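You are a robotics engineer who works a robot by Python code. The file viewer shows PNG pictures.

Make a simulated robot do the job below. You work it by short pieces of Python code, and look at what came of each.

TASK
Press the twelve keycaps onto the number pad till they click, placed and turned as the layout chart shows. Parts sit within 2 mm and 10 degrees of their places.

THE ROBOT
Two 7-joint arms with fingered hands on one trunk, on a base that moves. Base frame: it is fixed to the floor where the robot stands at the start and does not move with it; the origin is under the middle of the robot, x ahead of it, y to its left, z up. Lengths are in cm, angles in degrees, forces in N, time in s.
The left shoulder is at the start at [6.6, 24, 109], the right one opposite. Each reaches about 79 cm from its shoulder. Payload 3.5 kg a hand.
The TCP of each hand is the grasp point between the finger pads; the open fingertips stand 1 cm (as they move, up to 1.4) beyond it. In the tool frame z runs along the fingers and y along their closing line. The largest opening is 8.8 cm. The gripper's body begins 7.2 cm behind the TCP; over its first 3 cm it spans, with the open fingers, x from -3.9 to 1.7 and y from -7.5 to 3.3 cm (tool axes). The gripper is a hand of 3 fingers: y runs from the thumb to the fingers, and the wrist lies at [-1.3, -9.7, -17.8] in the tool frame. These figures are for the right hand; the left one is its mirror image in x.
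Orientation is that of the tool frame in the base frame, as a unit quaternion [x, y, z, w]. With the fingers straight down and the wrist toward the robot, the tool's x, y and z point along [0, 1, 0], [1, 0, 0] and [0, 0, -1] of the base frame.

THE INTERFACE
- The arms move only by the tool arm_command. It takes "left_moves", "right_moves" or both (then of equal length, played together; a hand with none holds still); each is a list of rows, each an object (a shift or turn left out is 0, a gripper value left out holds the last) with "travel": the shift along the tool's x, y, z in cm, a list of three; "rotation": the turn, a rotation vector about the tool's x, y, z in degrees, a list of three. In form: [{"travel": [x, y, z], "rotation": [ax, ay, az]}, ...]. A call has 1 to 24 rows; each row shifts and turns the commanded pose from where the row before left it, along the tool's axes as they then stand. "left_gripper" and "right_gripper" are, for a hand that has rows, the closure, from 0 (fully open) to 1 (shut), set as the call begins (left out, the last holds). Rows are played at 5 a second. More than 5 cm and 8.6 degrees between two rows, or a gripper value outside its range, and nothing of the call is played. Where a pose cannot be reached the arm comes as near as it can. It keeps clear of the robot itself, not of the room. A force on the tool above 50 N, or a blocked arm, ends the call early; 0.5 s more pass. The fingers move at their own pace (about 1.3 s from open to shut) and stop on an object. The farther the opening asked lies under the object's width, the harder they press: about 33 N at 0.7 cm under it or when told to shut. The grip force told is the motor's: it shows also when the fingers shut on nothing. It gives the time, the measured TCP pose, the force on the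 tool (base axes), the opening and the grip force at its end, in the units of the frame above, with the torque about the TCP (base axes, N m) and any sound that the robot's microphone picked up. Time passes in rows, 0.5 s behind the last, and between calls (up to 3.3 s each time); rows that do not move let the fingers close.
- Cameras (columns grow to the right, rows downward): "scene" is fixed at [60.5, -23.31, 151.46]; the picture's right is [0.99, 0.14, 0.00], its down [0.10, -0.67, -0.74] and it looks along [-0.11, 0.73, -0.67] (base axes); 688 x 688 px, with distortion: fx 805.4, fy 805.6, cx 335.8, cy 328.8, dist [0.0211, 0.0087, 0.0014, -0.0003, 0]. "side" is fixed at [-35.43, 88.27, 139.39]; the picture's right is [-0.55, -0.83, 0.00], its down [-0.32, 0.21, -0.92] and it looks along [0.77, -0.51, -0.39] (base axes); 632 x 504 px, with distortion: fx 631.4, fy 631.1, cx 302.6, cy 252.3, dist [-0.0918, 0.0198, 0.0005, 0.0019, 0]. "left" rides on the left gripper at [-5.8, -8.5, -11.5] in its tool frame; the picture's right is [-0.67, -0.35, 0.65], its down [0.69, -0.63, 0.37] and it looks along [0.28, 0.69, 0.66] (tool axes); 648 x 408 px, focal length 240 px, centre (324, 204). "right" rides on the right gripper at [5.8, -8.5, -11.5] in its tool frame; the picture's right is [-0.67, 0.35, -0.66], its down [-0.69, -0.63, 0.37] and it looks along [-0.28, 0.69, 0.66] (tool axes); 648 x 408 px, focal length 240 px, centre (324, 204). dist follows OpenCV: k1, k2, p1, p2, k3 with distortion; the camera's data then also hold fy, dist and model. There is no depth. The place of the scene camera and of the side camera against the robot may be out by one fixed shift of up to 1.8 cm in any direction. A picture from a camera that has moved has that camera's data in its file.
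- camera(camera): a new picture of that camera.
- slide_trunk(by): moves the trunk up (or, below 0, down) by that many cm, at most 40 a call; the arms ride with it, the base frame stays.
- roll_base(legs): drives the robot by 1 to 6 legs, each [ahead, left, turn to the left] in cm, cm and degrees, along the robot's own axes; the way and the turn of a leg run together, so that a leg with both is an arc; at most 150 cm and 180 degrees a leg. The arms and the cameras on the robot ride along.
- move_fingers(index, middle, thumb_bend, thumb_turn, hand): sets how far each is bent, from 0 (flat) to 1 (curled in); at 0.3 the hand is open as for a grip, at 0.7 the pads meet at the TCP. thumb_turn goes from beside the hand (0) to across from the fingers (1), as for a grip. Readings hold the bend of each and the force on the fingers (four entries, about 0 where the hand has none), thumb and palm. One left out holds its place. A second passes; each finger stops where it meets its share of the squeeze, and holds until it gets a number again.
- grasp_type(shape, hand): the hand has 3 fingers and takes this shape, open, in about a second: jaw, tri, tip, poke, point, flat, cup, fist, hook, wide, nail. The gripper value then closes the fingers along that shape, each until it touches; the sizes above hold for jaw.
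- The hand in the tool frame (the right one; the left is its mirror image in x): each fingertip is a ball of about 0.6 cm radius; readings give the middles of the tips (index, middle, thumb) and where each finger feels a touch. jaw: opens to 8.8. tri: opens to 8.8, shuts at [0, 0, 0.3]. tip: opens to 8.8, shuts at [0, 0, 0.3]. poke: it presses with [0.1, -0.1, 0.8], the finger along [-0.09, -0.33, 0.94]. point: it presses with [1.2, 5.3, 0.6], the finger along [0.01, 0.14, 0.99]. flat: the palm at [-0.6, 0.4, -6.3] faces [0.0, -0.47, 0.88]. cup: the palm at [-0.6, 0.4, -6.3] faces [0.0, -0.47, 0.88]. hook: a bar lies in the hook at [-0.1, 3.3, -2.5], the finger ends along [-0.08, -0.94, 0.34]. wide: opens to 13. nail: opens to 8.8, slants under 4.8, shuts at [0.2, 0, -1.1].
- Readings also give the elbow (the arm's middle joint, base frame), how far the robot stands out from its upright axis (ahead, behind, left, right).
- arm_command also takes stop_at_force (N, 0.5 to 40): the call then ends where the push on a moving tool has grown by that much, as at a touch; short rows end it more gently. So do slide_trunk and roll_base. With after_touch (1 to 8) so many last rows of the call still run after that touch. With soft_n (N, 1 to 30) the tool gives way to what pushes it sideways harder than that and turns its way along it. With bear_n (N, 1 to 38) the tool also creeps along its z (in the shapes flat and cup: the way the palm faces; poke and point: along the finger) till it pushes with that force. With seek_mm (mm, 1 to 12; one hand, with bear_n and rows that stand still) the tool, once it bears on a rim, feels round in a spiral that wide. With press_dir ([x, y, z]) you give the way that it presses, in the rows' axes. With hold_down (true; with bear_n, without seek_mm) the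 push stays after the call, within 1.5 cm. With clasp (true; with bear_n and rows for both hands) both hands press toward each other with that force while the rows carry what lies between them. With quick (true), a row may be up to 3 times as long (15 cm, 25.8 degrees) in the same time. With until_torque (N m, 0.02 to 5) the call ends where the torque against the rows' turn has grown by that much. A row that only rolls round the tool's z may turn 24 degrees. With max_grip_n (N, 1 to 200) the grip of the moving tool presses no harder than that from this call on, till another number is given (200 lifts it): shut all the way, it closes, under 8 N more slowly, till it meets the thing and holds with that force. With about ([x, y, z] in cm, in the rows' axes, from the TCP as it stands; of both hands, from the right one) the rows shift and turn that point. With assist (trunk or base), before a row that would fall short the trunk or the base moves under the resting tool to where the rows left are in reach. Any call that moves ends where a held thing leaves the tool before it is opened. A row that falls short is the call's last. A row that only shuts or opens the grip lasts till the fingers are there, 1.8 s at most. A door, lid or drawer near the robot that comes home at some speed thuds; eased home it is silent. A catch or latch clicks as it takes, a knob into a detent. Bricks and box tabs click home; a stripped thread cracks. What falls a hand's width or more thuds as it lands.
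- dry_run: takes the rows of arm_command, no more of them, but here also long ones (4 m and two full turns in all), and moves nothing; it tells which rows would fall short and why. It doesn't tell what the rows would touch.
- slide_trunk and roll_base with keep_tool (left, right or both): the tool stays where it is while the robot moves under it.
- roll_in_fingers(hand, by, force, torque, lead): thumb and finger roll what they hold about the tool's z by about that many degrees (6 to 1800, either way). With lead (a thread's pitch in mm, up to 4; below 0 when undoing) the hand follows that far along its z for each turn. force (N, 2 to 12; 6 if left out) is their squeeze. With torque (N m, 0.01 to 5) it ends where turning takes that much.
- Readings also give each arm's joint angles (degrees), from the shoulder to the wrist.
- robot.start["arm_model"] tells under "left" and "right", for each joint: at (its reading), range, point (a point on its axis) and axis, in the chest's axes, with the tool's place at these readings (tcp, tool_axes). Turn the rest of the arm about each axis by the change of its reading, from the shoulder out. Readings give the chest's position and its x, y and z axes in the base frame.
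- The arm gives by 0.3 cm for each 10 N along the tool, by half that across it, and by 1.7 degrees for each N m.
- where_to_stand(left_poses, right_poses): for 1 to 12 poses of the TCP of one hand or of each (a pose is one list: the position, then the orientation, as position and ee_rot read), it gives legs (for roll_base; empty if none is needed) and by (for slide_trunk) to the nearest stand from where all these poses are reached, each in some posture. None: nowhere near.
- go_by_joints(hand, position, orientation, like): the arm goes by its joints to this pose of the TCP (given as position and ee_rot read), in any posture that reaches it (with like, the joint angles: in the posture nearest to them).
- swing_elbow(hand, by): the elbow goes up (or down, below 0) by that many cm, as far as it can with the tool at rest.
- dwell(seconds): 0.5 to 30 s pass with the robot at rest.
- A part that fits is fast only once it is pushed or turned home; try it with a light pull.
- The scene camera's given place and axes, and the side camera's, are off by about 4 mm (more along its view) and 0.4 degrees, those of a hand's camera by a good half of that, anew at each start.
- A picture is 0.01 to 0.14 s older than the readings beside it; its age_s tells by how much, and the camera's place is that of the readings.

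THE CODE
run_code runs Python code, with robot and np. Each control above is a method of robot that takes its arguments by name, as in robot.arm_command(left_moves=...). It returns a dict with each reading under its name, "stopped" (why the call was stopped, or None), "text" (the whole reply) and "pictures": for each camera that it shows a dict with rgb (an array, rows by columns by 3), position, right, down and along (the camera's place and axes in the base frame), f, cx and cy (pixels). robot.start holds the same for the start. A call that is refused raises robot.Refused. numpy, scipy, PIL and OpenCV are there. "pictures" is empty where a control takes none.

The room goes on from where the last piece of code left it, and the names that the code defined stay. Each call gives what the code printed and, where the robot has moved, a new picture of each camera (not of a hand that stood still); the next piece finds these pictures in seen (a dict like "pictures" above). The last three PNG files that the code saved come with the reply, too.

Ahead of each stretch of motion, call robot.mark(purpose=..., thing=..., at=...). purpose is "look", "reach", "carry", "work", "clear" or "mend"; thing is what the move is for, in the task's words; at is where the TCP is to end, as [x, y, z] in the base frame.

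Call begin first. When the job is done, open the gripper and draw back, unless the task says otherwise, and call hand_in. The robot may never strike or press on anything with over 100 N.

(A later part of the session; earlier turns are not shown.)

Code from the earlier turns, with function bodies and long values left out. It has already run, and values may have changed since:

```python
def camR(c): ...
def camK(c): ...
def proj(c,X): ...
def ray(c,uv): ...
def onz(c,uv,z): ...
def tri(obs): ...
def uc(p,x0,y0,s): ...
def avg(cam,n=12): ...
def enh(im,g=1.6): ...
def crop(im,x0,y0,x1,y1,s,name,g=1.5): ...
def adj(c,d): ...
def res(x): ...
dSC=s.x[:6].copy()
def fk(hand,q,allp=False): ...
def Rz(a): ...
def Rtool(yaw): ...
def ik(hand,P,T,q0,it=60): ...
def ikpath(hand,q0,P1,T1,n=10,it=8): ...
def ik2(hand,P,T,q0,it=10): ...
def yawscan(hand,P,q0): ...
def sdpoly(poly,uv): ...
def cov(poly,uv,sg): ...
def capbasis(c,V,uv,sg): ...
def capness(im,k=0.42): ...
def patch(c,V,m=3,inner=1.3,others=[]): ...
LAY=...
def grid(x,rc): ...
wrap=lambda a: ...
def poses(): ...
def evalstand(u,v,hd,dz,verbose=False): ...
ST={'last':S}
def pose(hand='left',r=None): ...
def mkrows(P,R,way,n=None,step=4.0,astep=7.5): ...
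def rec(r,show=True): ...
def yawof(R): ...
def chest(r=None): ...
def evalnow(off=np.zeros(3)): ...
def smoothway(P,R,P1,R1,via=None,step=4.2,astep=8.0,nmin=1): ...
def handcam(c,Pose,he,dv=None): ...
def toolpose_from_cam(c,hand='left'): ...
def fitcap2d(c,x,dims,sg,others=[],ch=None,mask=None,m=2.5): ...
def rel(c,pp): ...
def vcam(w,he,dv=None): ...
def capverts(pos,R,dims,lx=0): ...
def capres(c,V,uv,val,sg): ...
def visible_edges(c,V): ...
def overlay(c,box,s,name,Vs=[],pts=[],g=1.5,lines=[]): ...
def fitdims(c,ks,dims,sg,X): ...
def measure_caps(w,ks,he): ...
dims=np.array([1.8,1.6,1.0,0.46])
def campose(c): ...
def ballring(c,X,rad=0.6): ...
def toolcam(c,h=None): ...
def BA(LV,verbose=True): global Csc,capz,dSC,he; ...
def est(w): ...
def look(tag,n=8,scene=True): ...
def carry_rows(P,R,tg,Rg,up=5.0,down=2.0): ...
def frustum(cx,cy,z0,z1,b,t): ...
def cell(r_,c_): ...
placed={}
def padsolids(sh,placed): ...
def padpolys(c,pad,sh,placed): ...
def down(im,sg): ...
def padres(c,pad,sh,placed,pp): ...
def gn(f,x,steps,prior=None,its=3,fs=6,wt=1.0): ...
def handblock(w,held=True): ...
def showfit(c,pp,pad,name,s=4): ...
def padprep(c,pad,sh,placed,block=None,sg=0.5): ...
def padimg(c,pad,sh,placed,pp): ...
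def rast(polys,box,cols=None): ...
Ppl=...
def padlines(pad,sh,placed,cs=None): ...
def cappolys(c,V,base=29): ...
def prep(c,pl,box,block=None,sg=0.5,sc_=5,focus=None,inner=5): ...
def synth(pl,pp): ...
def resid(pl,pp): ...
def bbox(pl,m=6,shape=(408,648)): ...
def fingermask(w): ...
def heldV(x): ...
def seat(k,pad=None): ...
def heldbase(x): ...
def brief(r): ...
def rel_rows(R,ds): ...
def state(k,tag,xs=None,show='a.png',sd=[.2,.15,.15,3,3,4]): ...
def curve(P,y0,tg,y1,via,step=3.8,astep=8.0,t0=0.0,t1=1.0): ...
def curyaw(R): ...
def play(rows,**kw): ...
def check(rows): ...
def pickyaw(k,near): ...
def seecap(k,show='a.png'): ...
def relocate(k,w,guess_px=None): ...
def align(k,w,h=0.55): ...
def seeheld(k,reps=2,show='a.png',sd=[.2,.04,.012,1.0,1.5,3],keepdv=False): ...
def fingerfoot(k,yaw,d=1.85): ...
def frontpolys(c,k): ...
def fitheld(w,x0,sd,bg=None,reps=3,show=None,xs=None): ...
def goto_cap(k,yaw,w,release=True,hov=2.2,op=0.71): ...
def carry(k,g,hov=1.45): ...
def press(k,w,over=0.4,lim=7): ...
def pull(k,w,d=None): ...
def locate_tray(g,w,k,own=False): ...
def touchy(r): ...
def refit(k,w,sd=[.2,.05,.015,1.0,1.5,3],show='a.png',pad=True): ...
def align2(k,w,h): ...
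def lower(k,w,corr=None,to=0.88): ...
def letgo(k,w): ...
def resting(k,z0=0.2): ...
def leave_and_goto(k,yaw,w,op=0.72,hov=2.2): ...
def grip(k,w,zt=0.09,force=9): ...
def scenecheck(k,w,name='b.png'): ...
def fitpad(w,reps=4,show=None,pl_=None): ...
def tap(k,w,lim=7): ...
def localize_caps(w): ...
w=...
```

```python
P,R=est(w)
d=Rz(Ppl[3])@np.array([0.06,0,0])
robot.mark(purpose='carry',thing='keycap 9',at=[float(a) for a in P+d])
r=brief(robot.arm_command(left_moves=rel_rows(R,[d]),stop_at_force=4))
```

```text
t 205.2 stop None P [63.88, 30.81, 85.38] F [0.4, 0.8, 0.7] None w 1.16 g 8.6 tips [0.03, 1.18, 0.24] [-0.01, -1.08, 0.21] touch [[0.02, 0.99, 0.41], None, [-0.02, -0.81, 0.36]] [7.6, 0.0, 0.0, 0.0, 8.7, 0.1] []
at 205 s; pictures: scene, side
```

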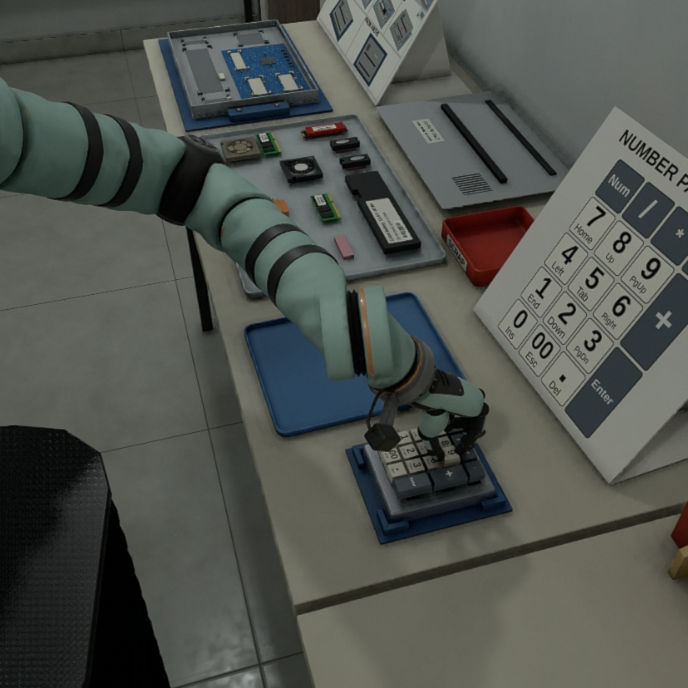

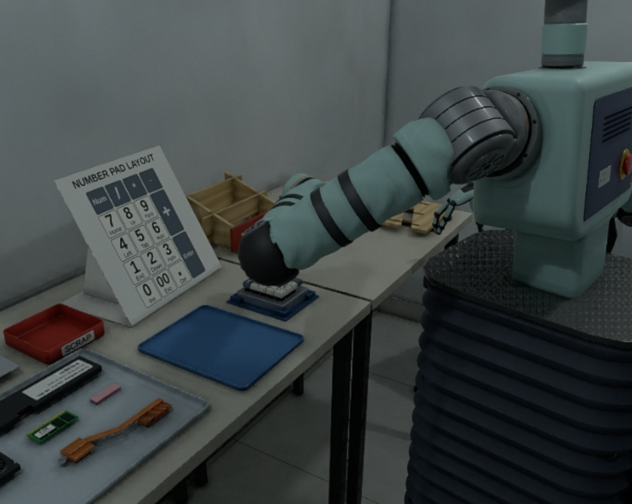

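```python
w=letgo('9',w)
```

```text
t 206.9 stop None P [63.73, 30.69, 86.14] F [-0.5, 0.3, -0.2] None w 1.98 g 0.1 tips [-0.03, 1.63, 0.33] [-0.13, -1.62, 0.2] touch None [0.0, 0.0, 0.0, 0.1, 0.0, 0.0] []
tool above keys 1.56 tool off [-0.258  0.022  2.558]
at 207 s; pictures: scene, left, side, a.png
```

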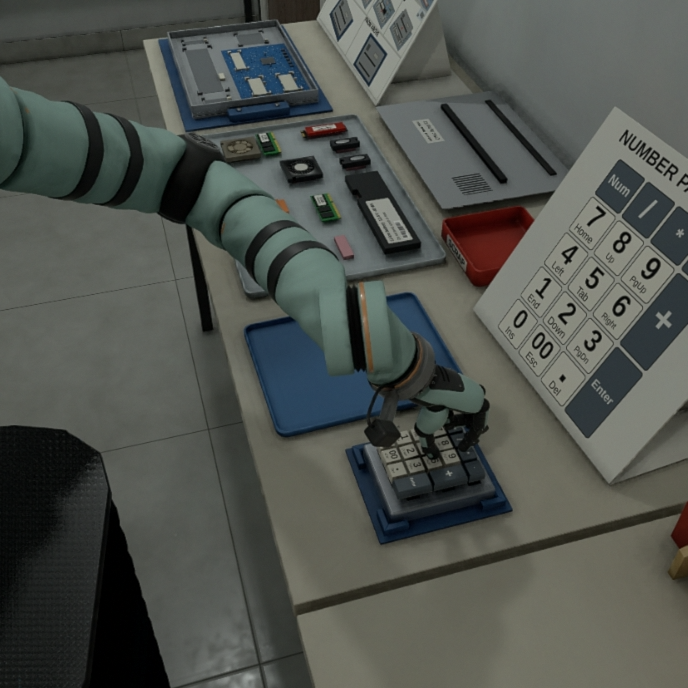

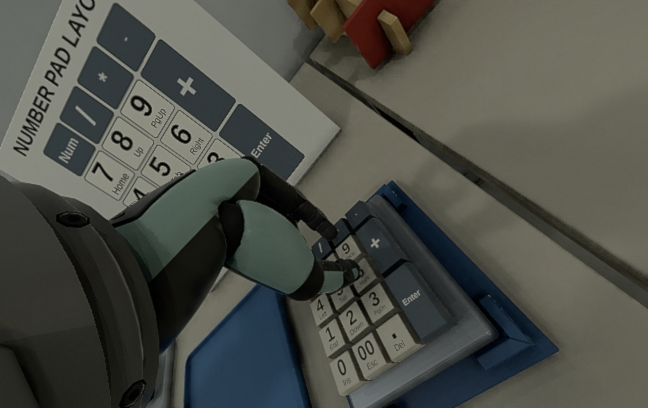

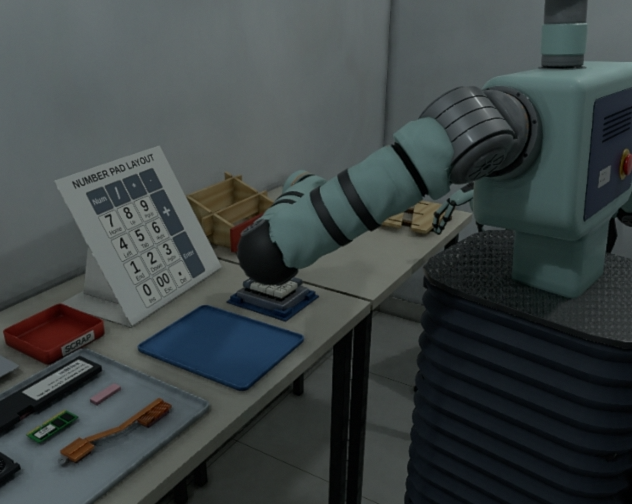

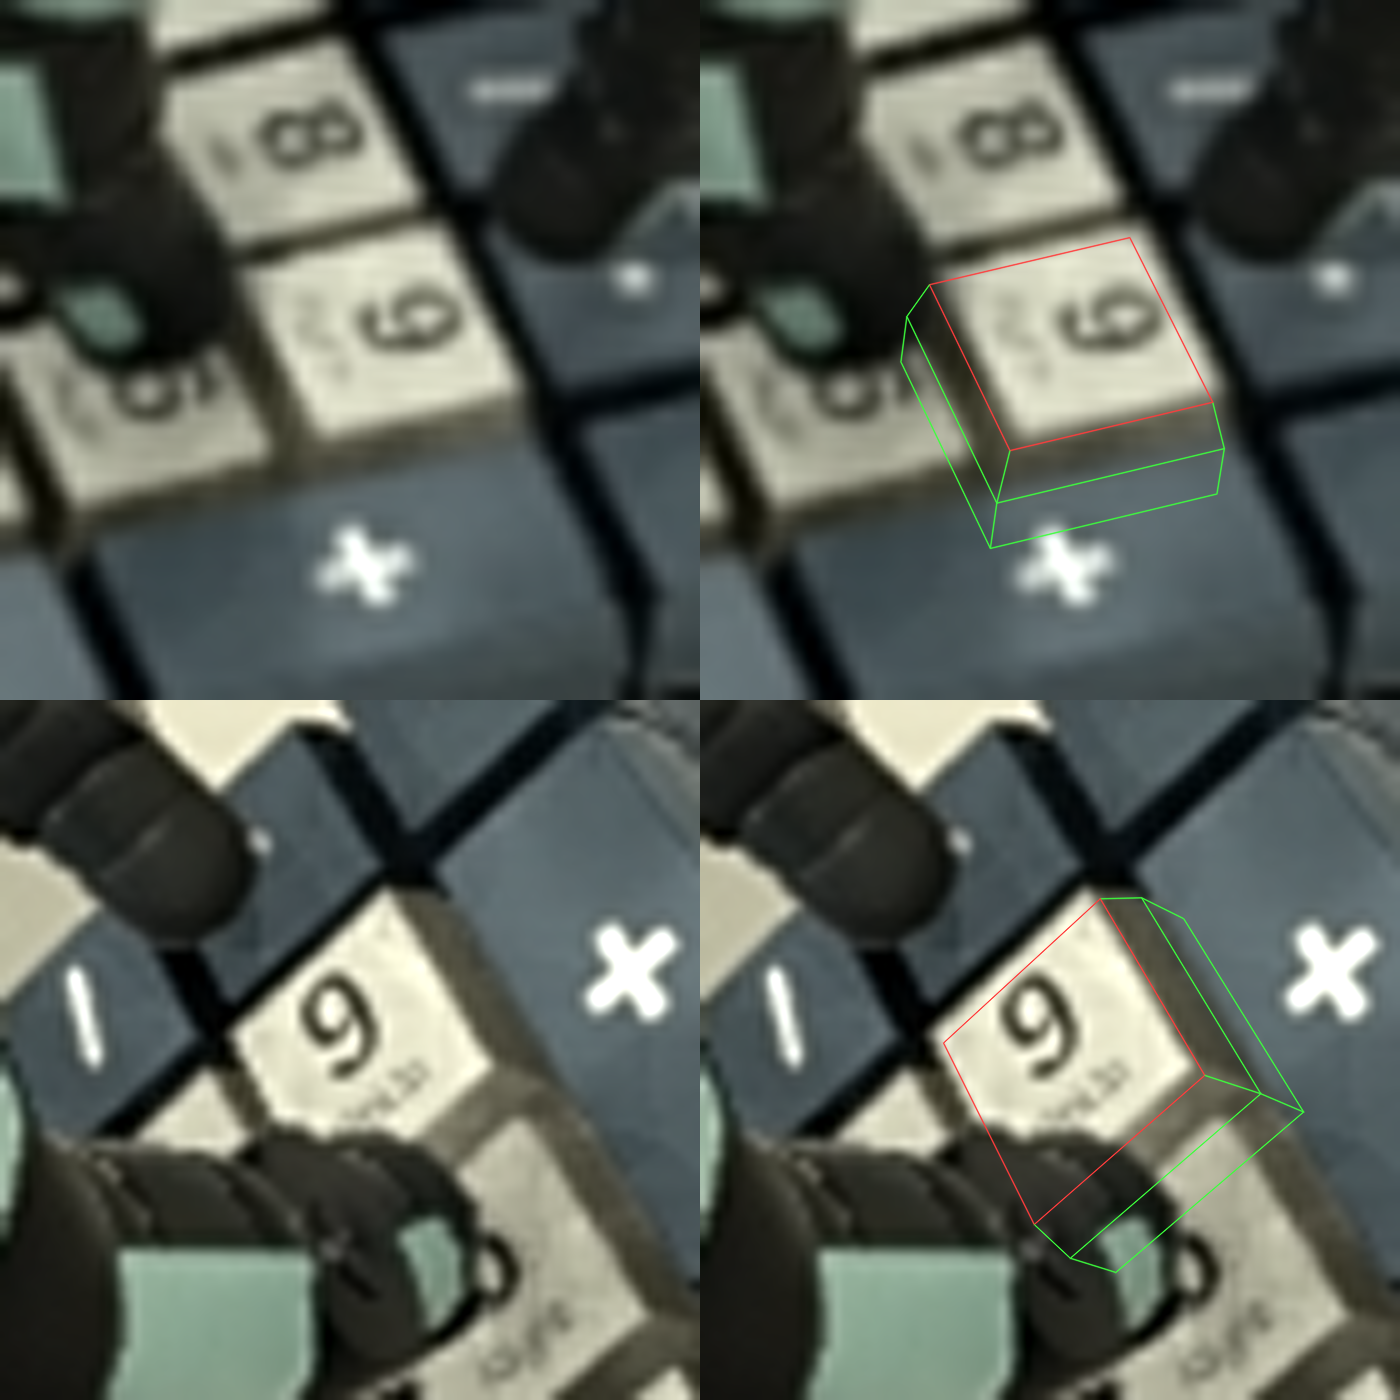

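```python
w=tap('9',w); print(ST['snap'])
```

```text
t 207.8 stop None P [64.16, 30.91, 85.85] F [0.3, -0.1, 0.0] None w 0.02 g 0.1 tips [-0.11, 0.33, 0.35] [0.11, -0.83, 0.17] touch None [0.0, 0.0, 0.1, 0.0, 0.1, 0.1] []
t 209.6 stop stopped in row 6 (left hand): the force on the tool changed by as much as was asked; the commanded pose now lies on the row's line, as far along as the tool got P [64.08, 30.96, 85.28] F [0.1, -1.2, 0.6] None w 0.02 g 2.9 tips [-0.12, 0.2, 0.39] [0.06, -0.74, 0.27] touch None [0.0, 0.0, 0.0, 0.0, 0.1, 0.0] ['heard: snap', "stopped in row 6 (left hand): the force on the tool changed by as much as was asked; the commanded pose now lies on the row's line, as far along as the tool got"]
tool above keys 0.92 tool off [0.133 0.016 1.922]
True
at 210 s; pictures: scene, left, side, a.png
```

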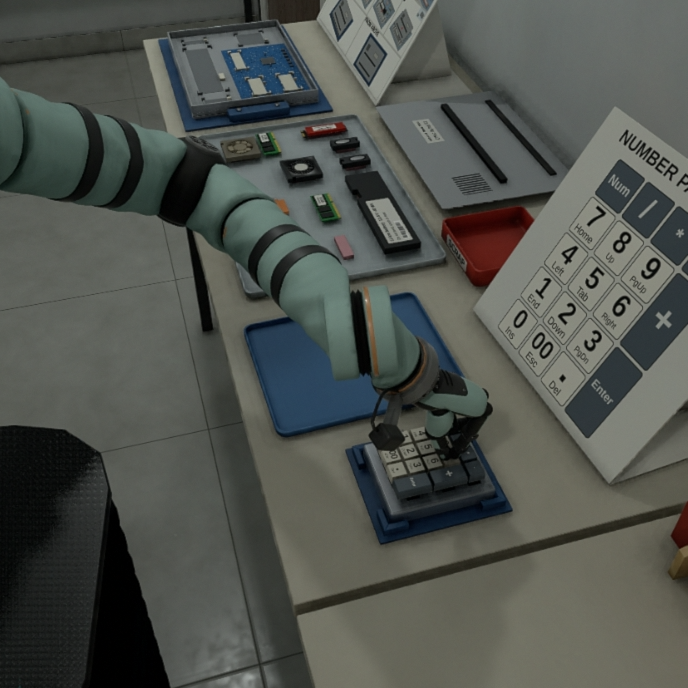

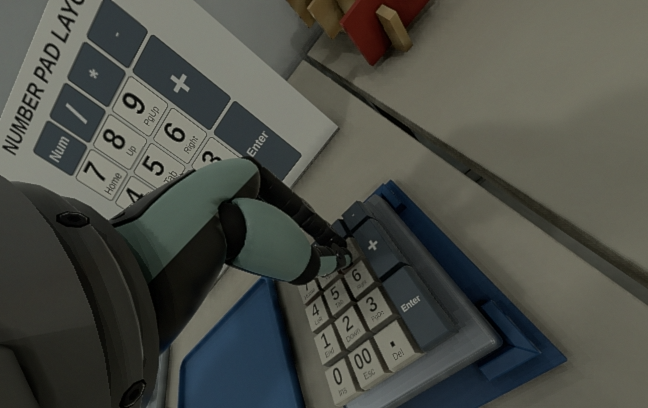

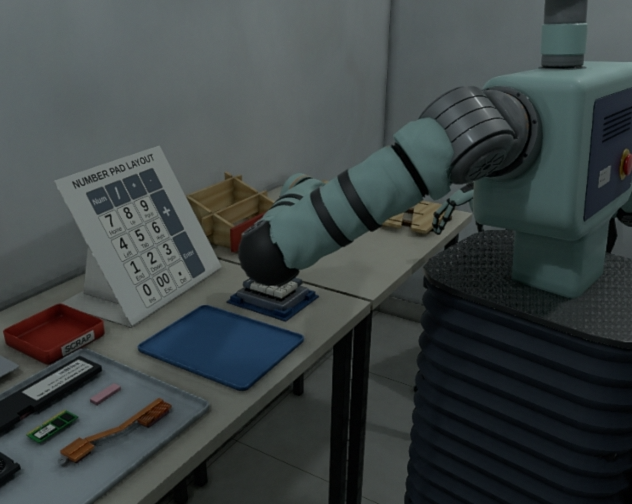

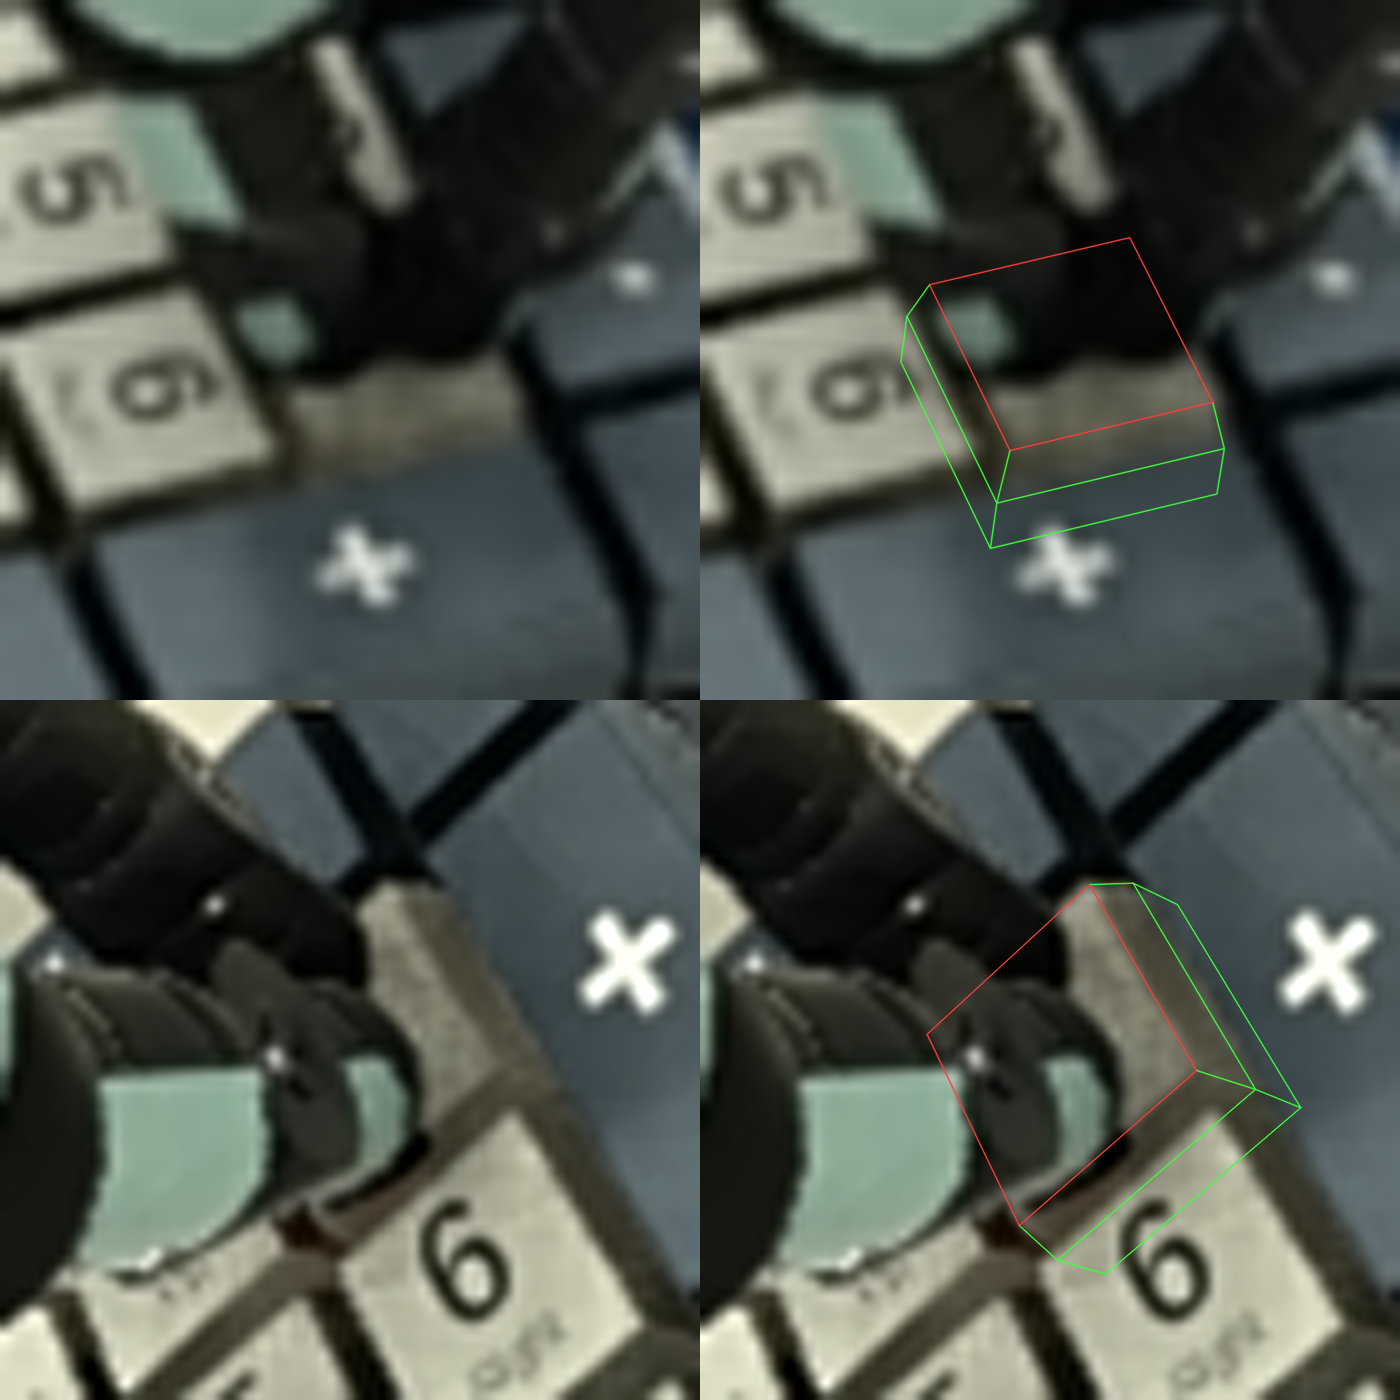

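```python
placed['9']=0.0
P,R=est(w); y0=curyaw() if curyaw.__code__.co_argcount==0 else curyaw(R)
print(P,y0)
```

```text
[64.092 30.723 85.246] 24.530452115421724
at 210 s; pictures: none, as the robot has not moved
```

```python
tg=np.array([53,42,97.])
P1=P+[0,0,2.5]
rows=mkrows(P1,R,curve(P1,y0,tg,y0,[P1+[0,0,6]]))
first=rel_rows(R,[[0,0,1.0],[0,0,1.5]])
check(first+rows); print(len(rows))
robot.mark(purpose='clear',thing='number pad',at=[float(a) for a in tg])
play(first)
play(rows,left_gripper=0)
c=avg('scene',16)
V=[capverts(seat(k)+[0,0,1],Rz(Ppl[3]),dims) for k in LAY]
overlay(adj(c,dSC),(360,412,495,510),9,'a.png',[])
overlay(adj(c,dSC),(360,412,495,510),9,'b.png',V)
```

```text
9
t 210.4 stop None P [64.15, 30.95, 87.83] F [0.1, -0.5, -0.8] None w 0.02 g 3.7 tips [-0.12, 0.2, 0.39] [-0.01, -0.6, 0.32] touch None [0.0, 0.1, 0.0, 0.0, 0.1, 0.1] []
t 212.7 stop None P [53.42, 42.22, 97.19] F [0.1, 0.1, -0.2] None w 8.08 g 0.1 tips [-0.03, 4.68, 0.24] [0.01, -4.96, 0.09] touch None [0.0, 0.0, 0.0, 0.0, 0.0, 0.0] []
at 213 s; pictures: scene, left, side, a.png, b.png
```

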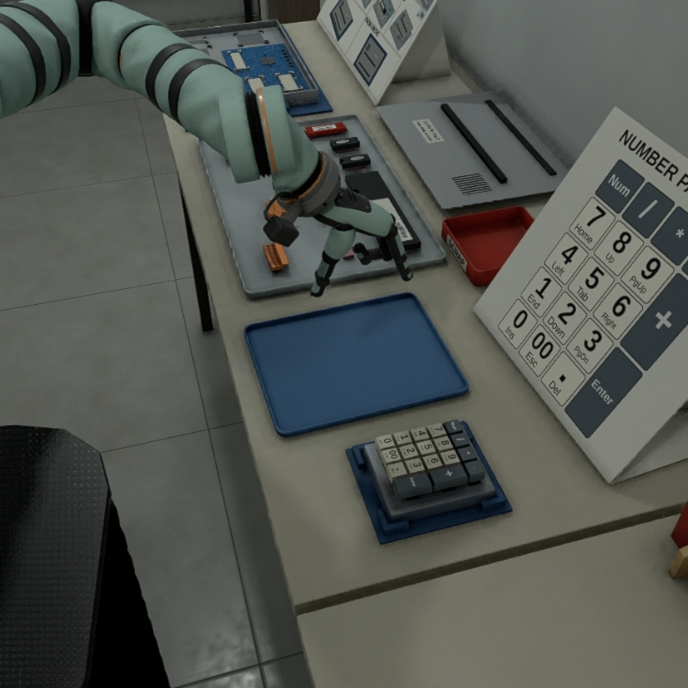

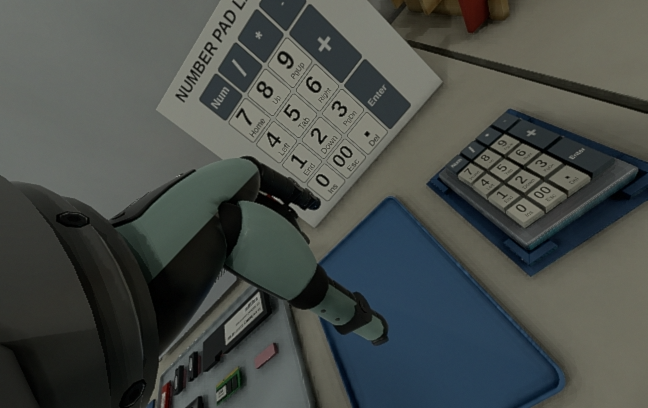

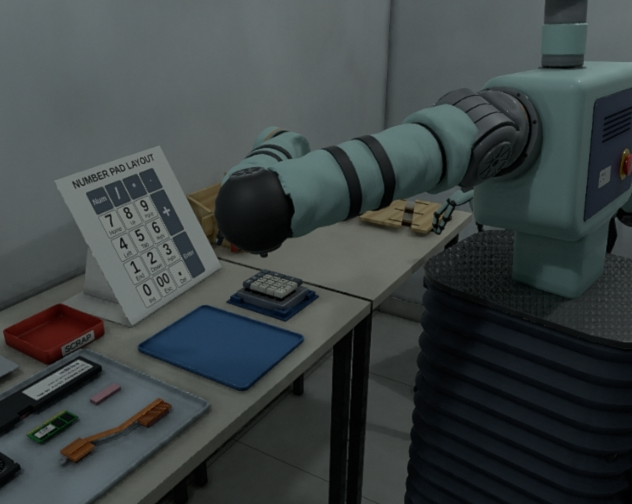

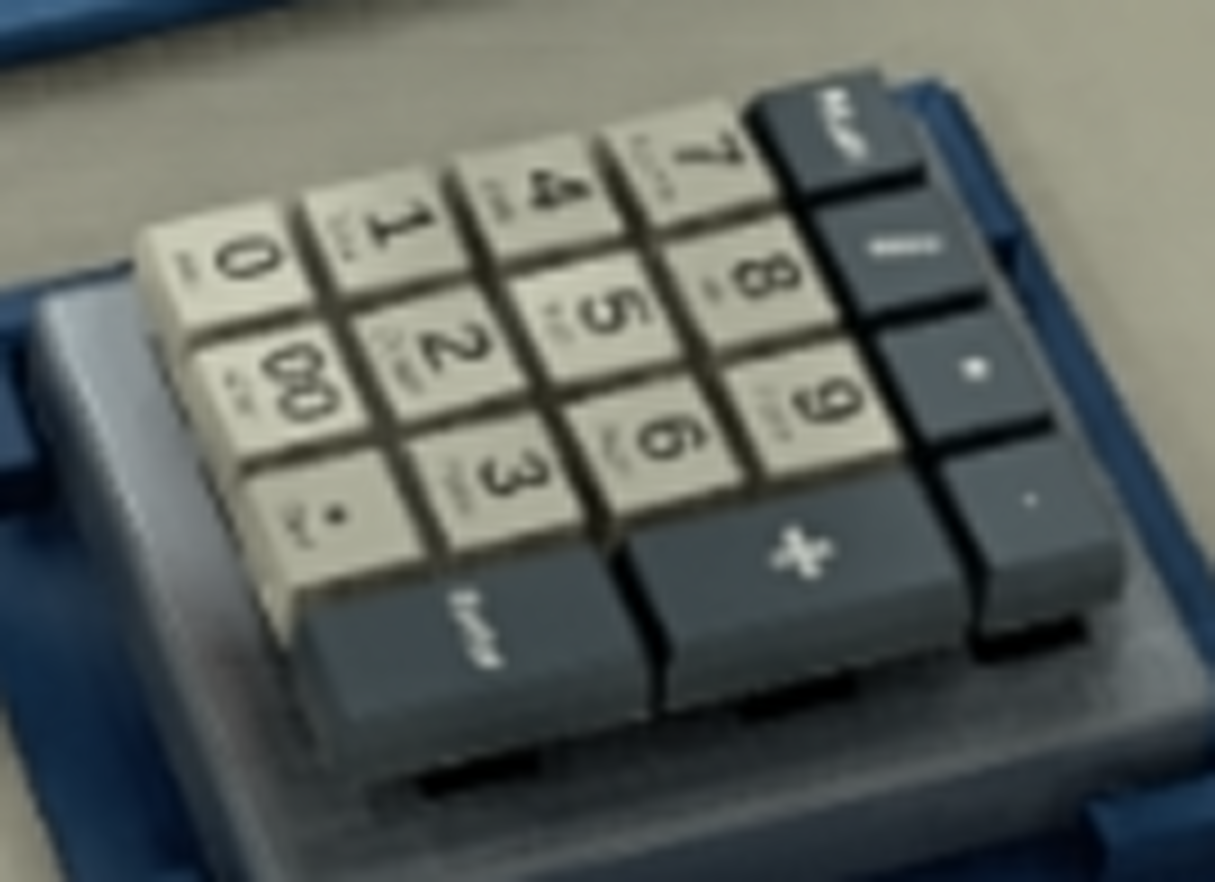

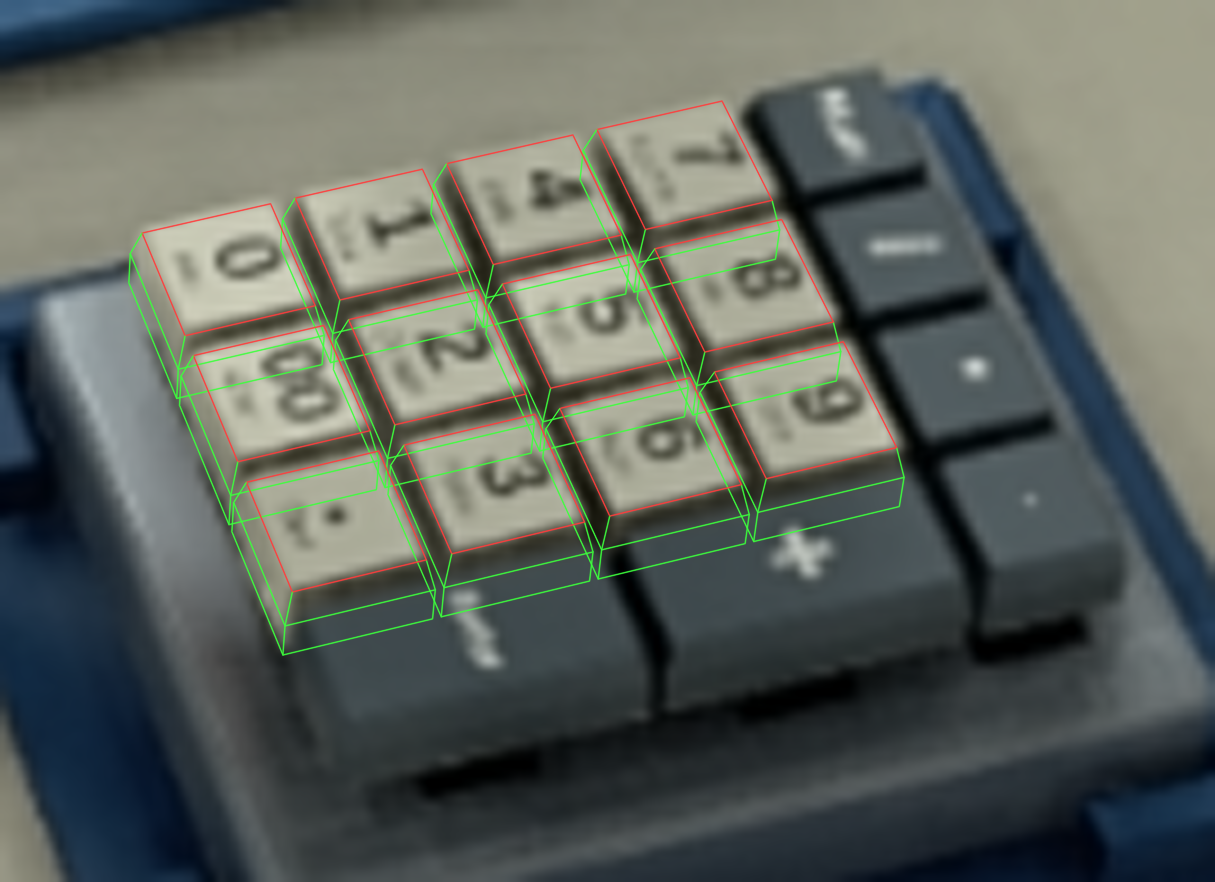

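```python
cl=avg('left',24)
overlay(cl,(435,105,625,245),7,'a.png',[],g=2.0)
```

```text
at 216 s; pictures: a.png
```

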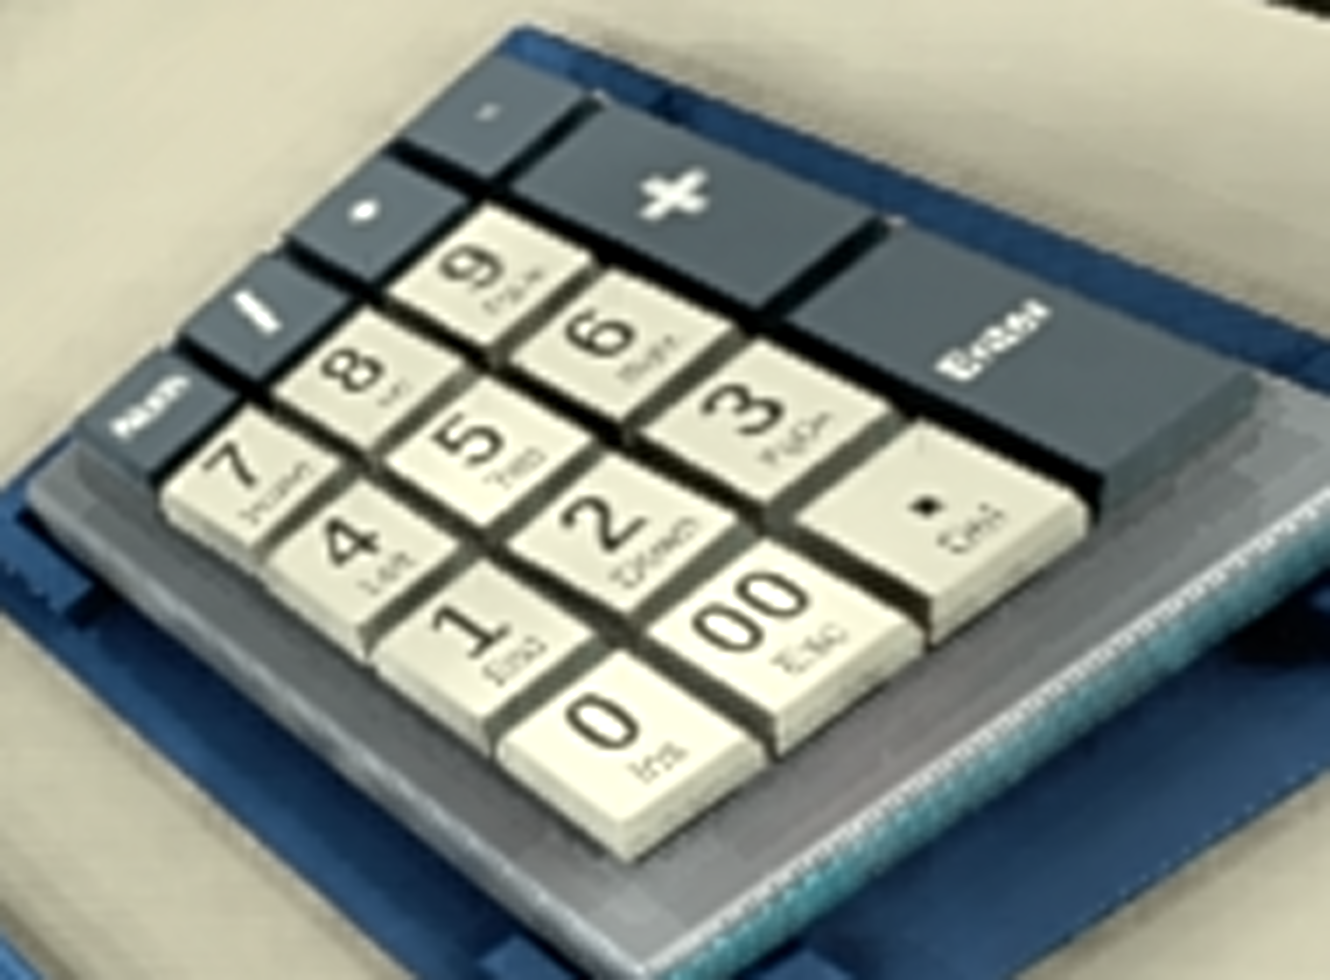

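Request:
hand_in()

```text
Handed in.
```

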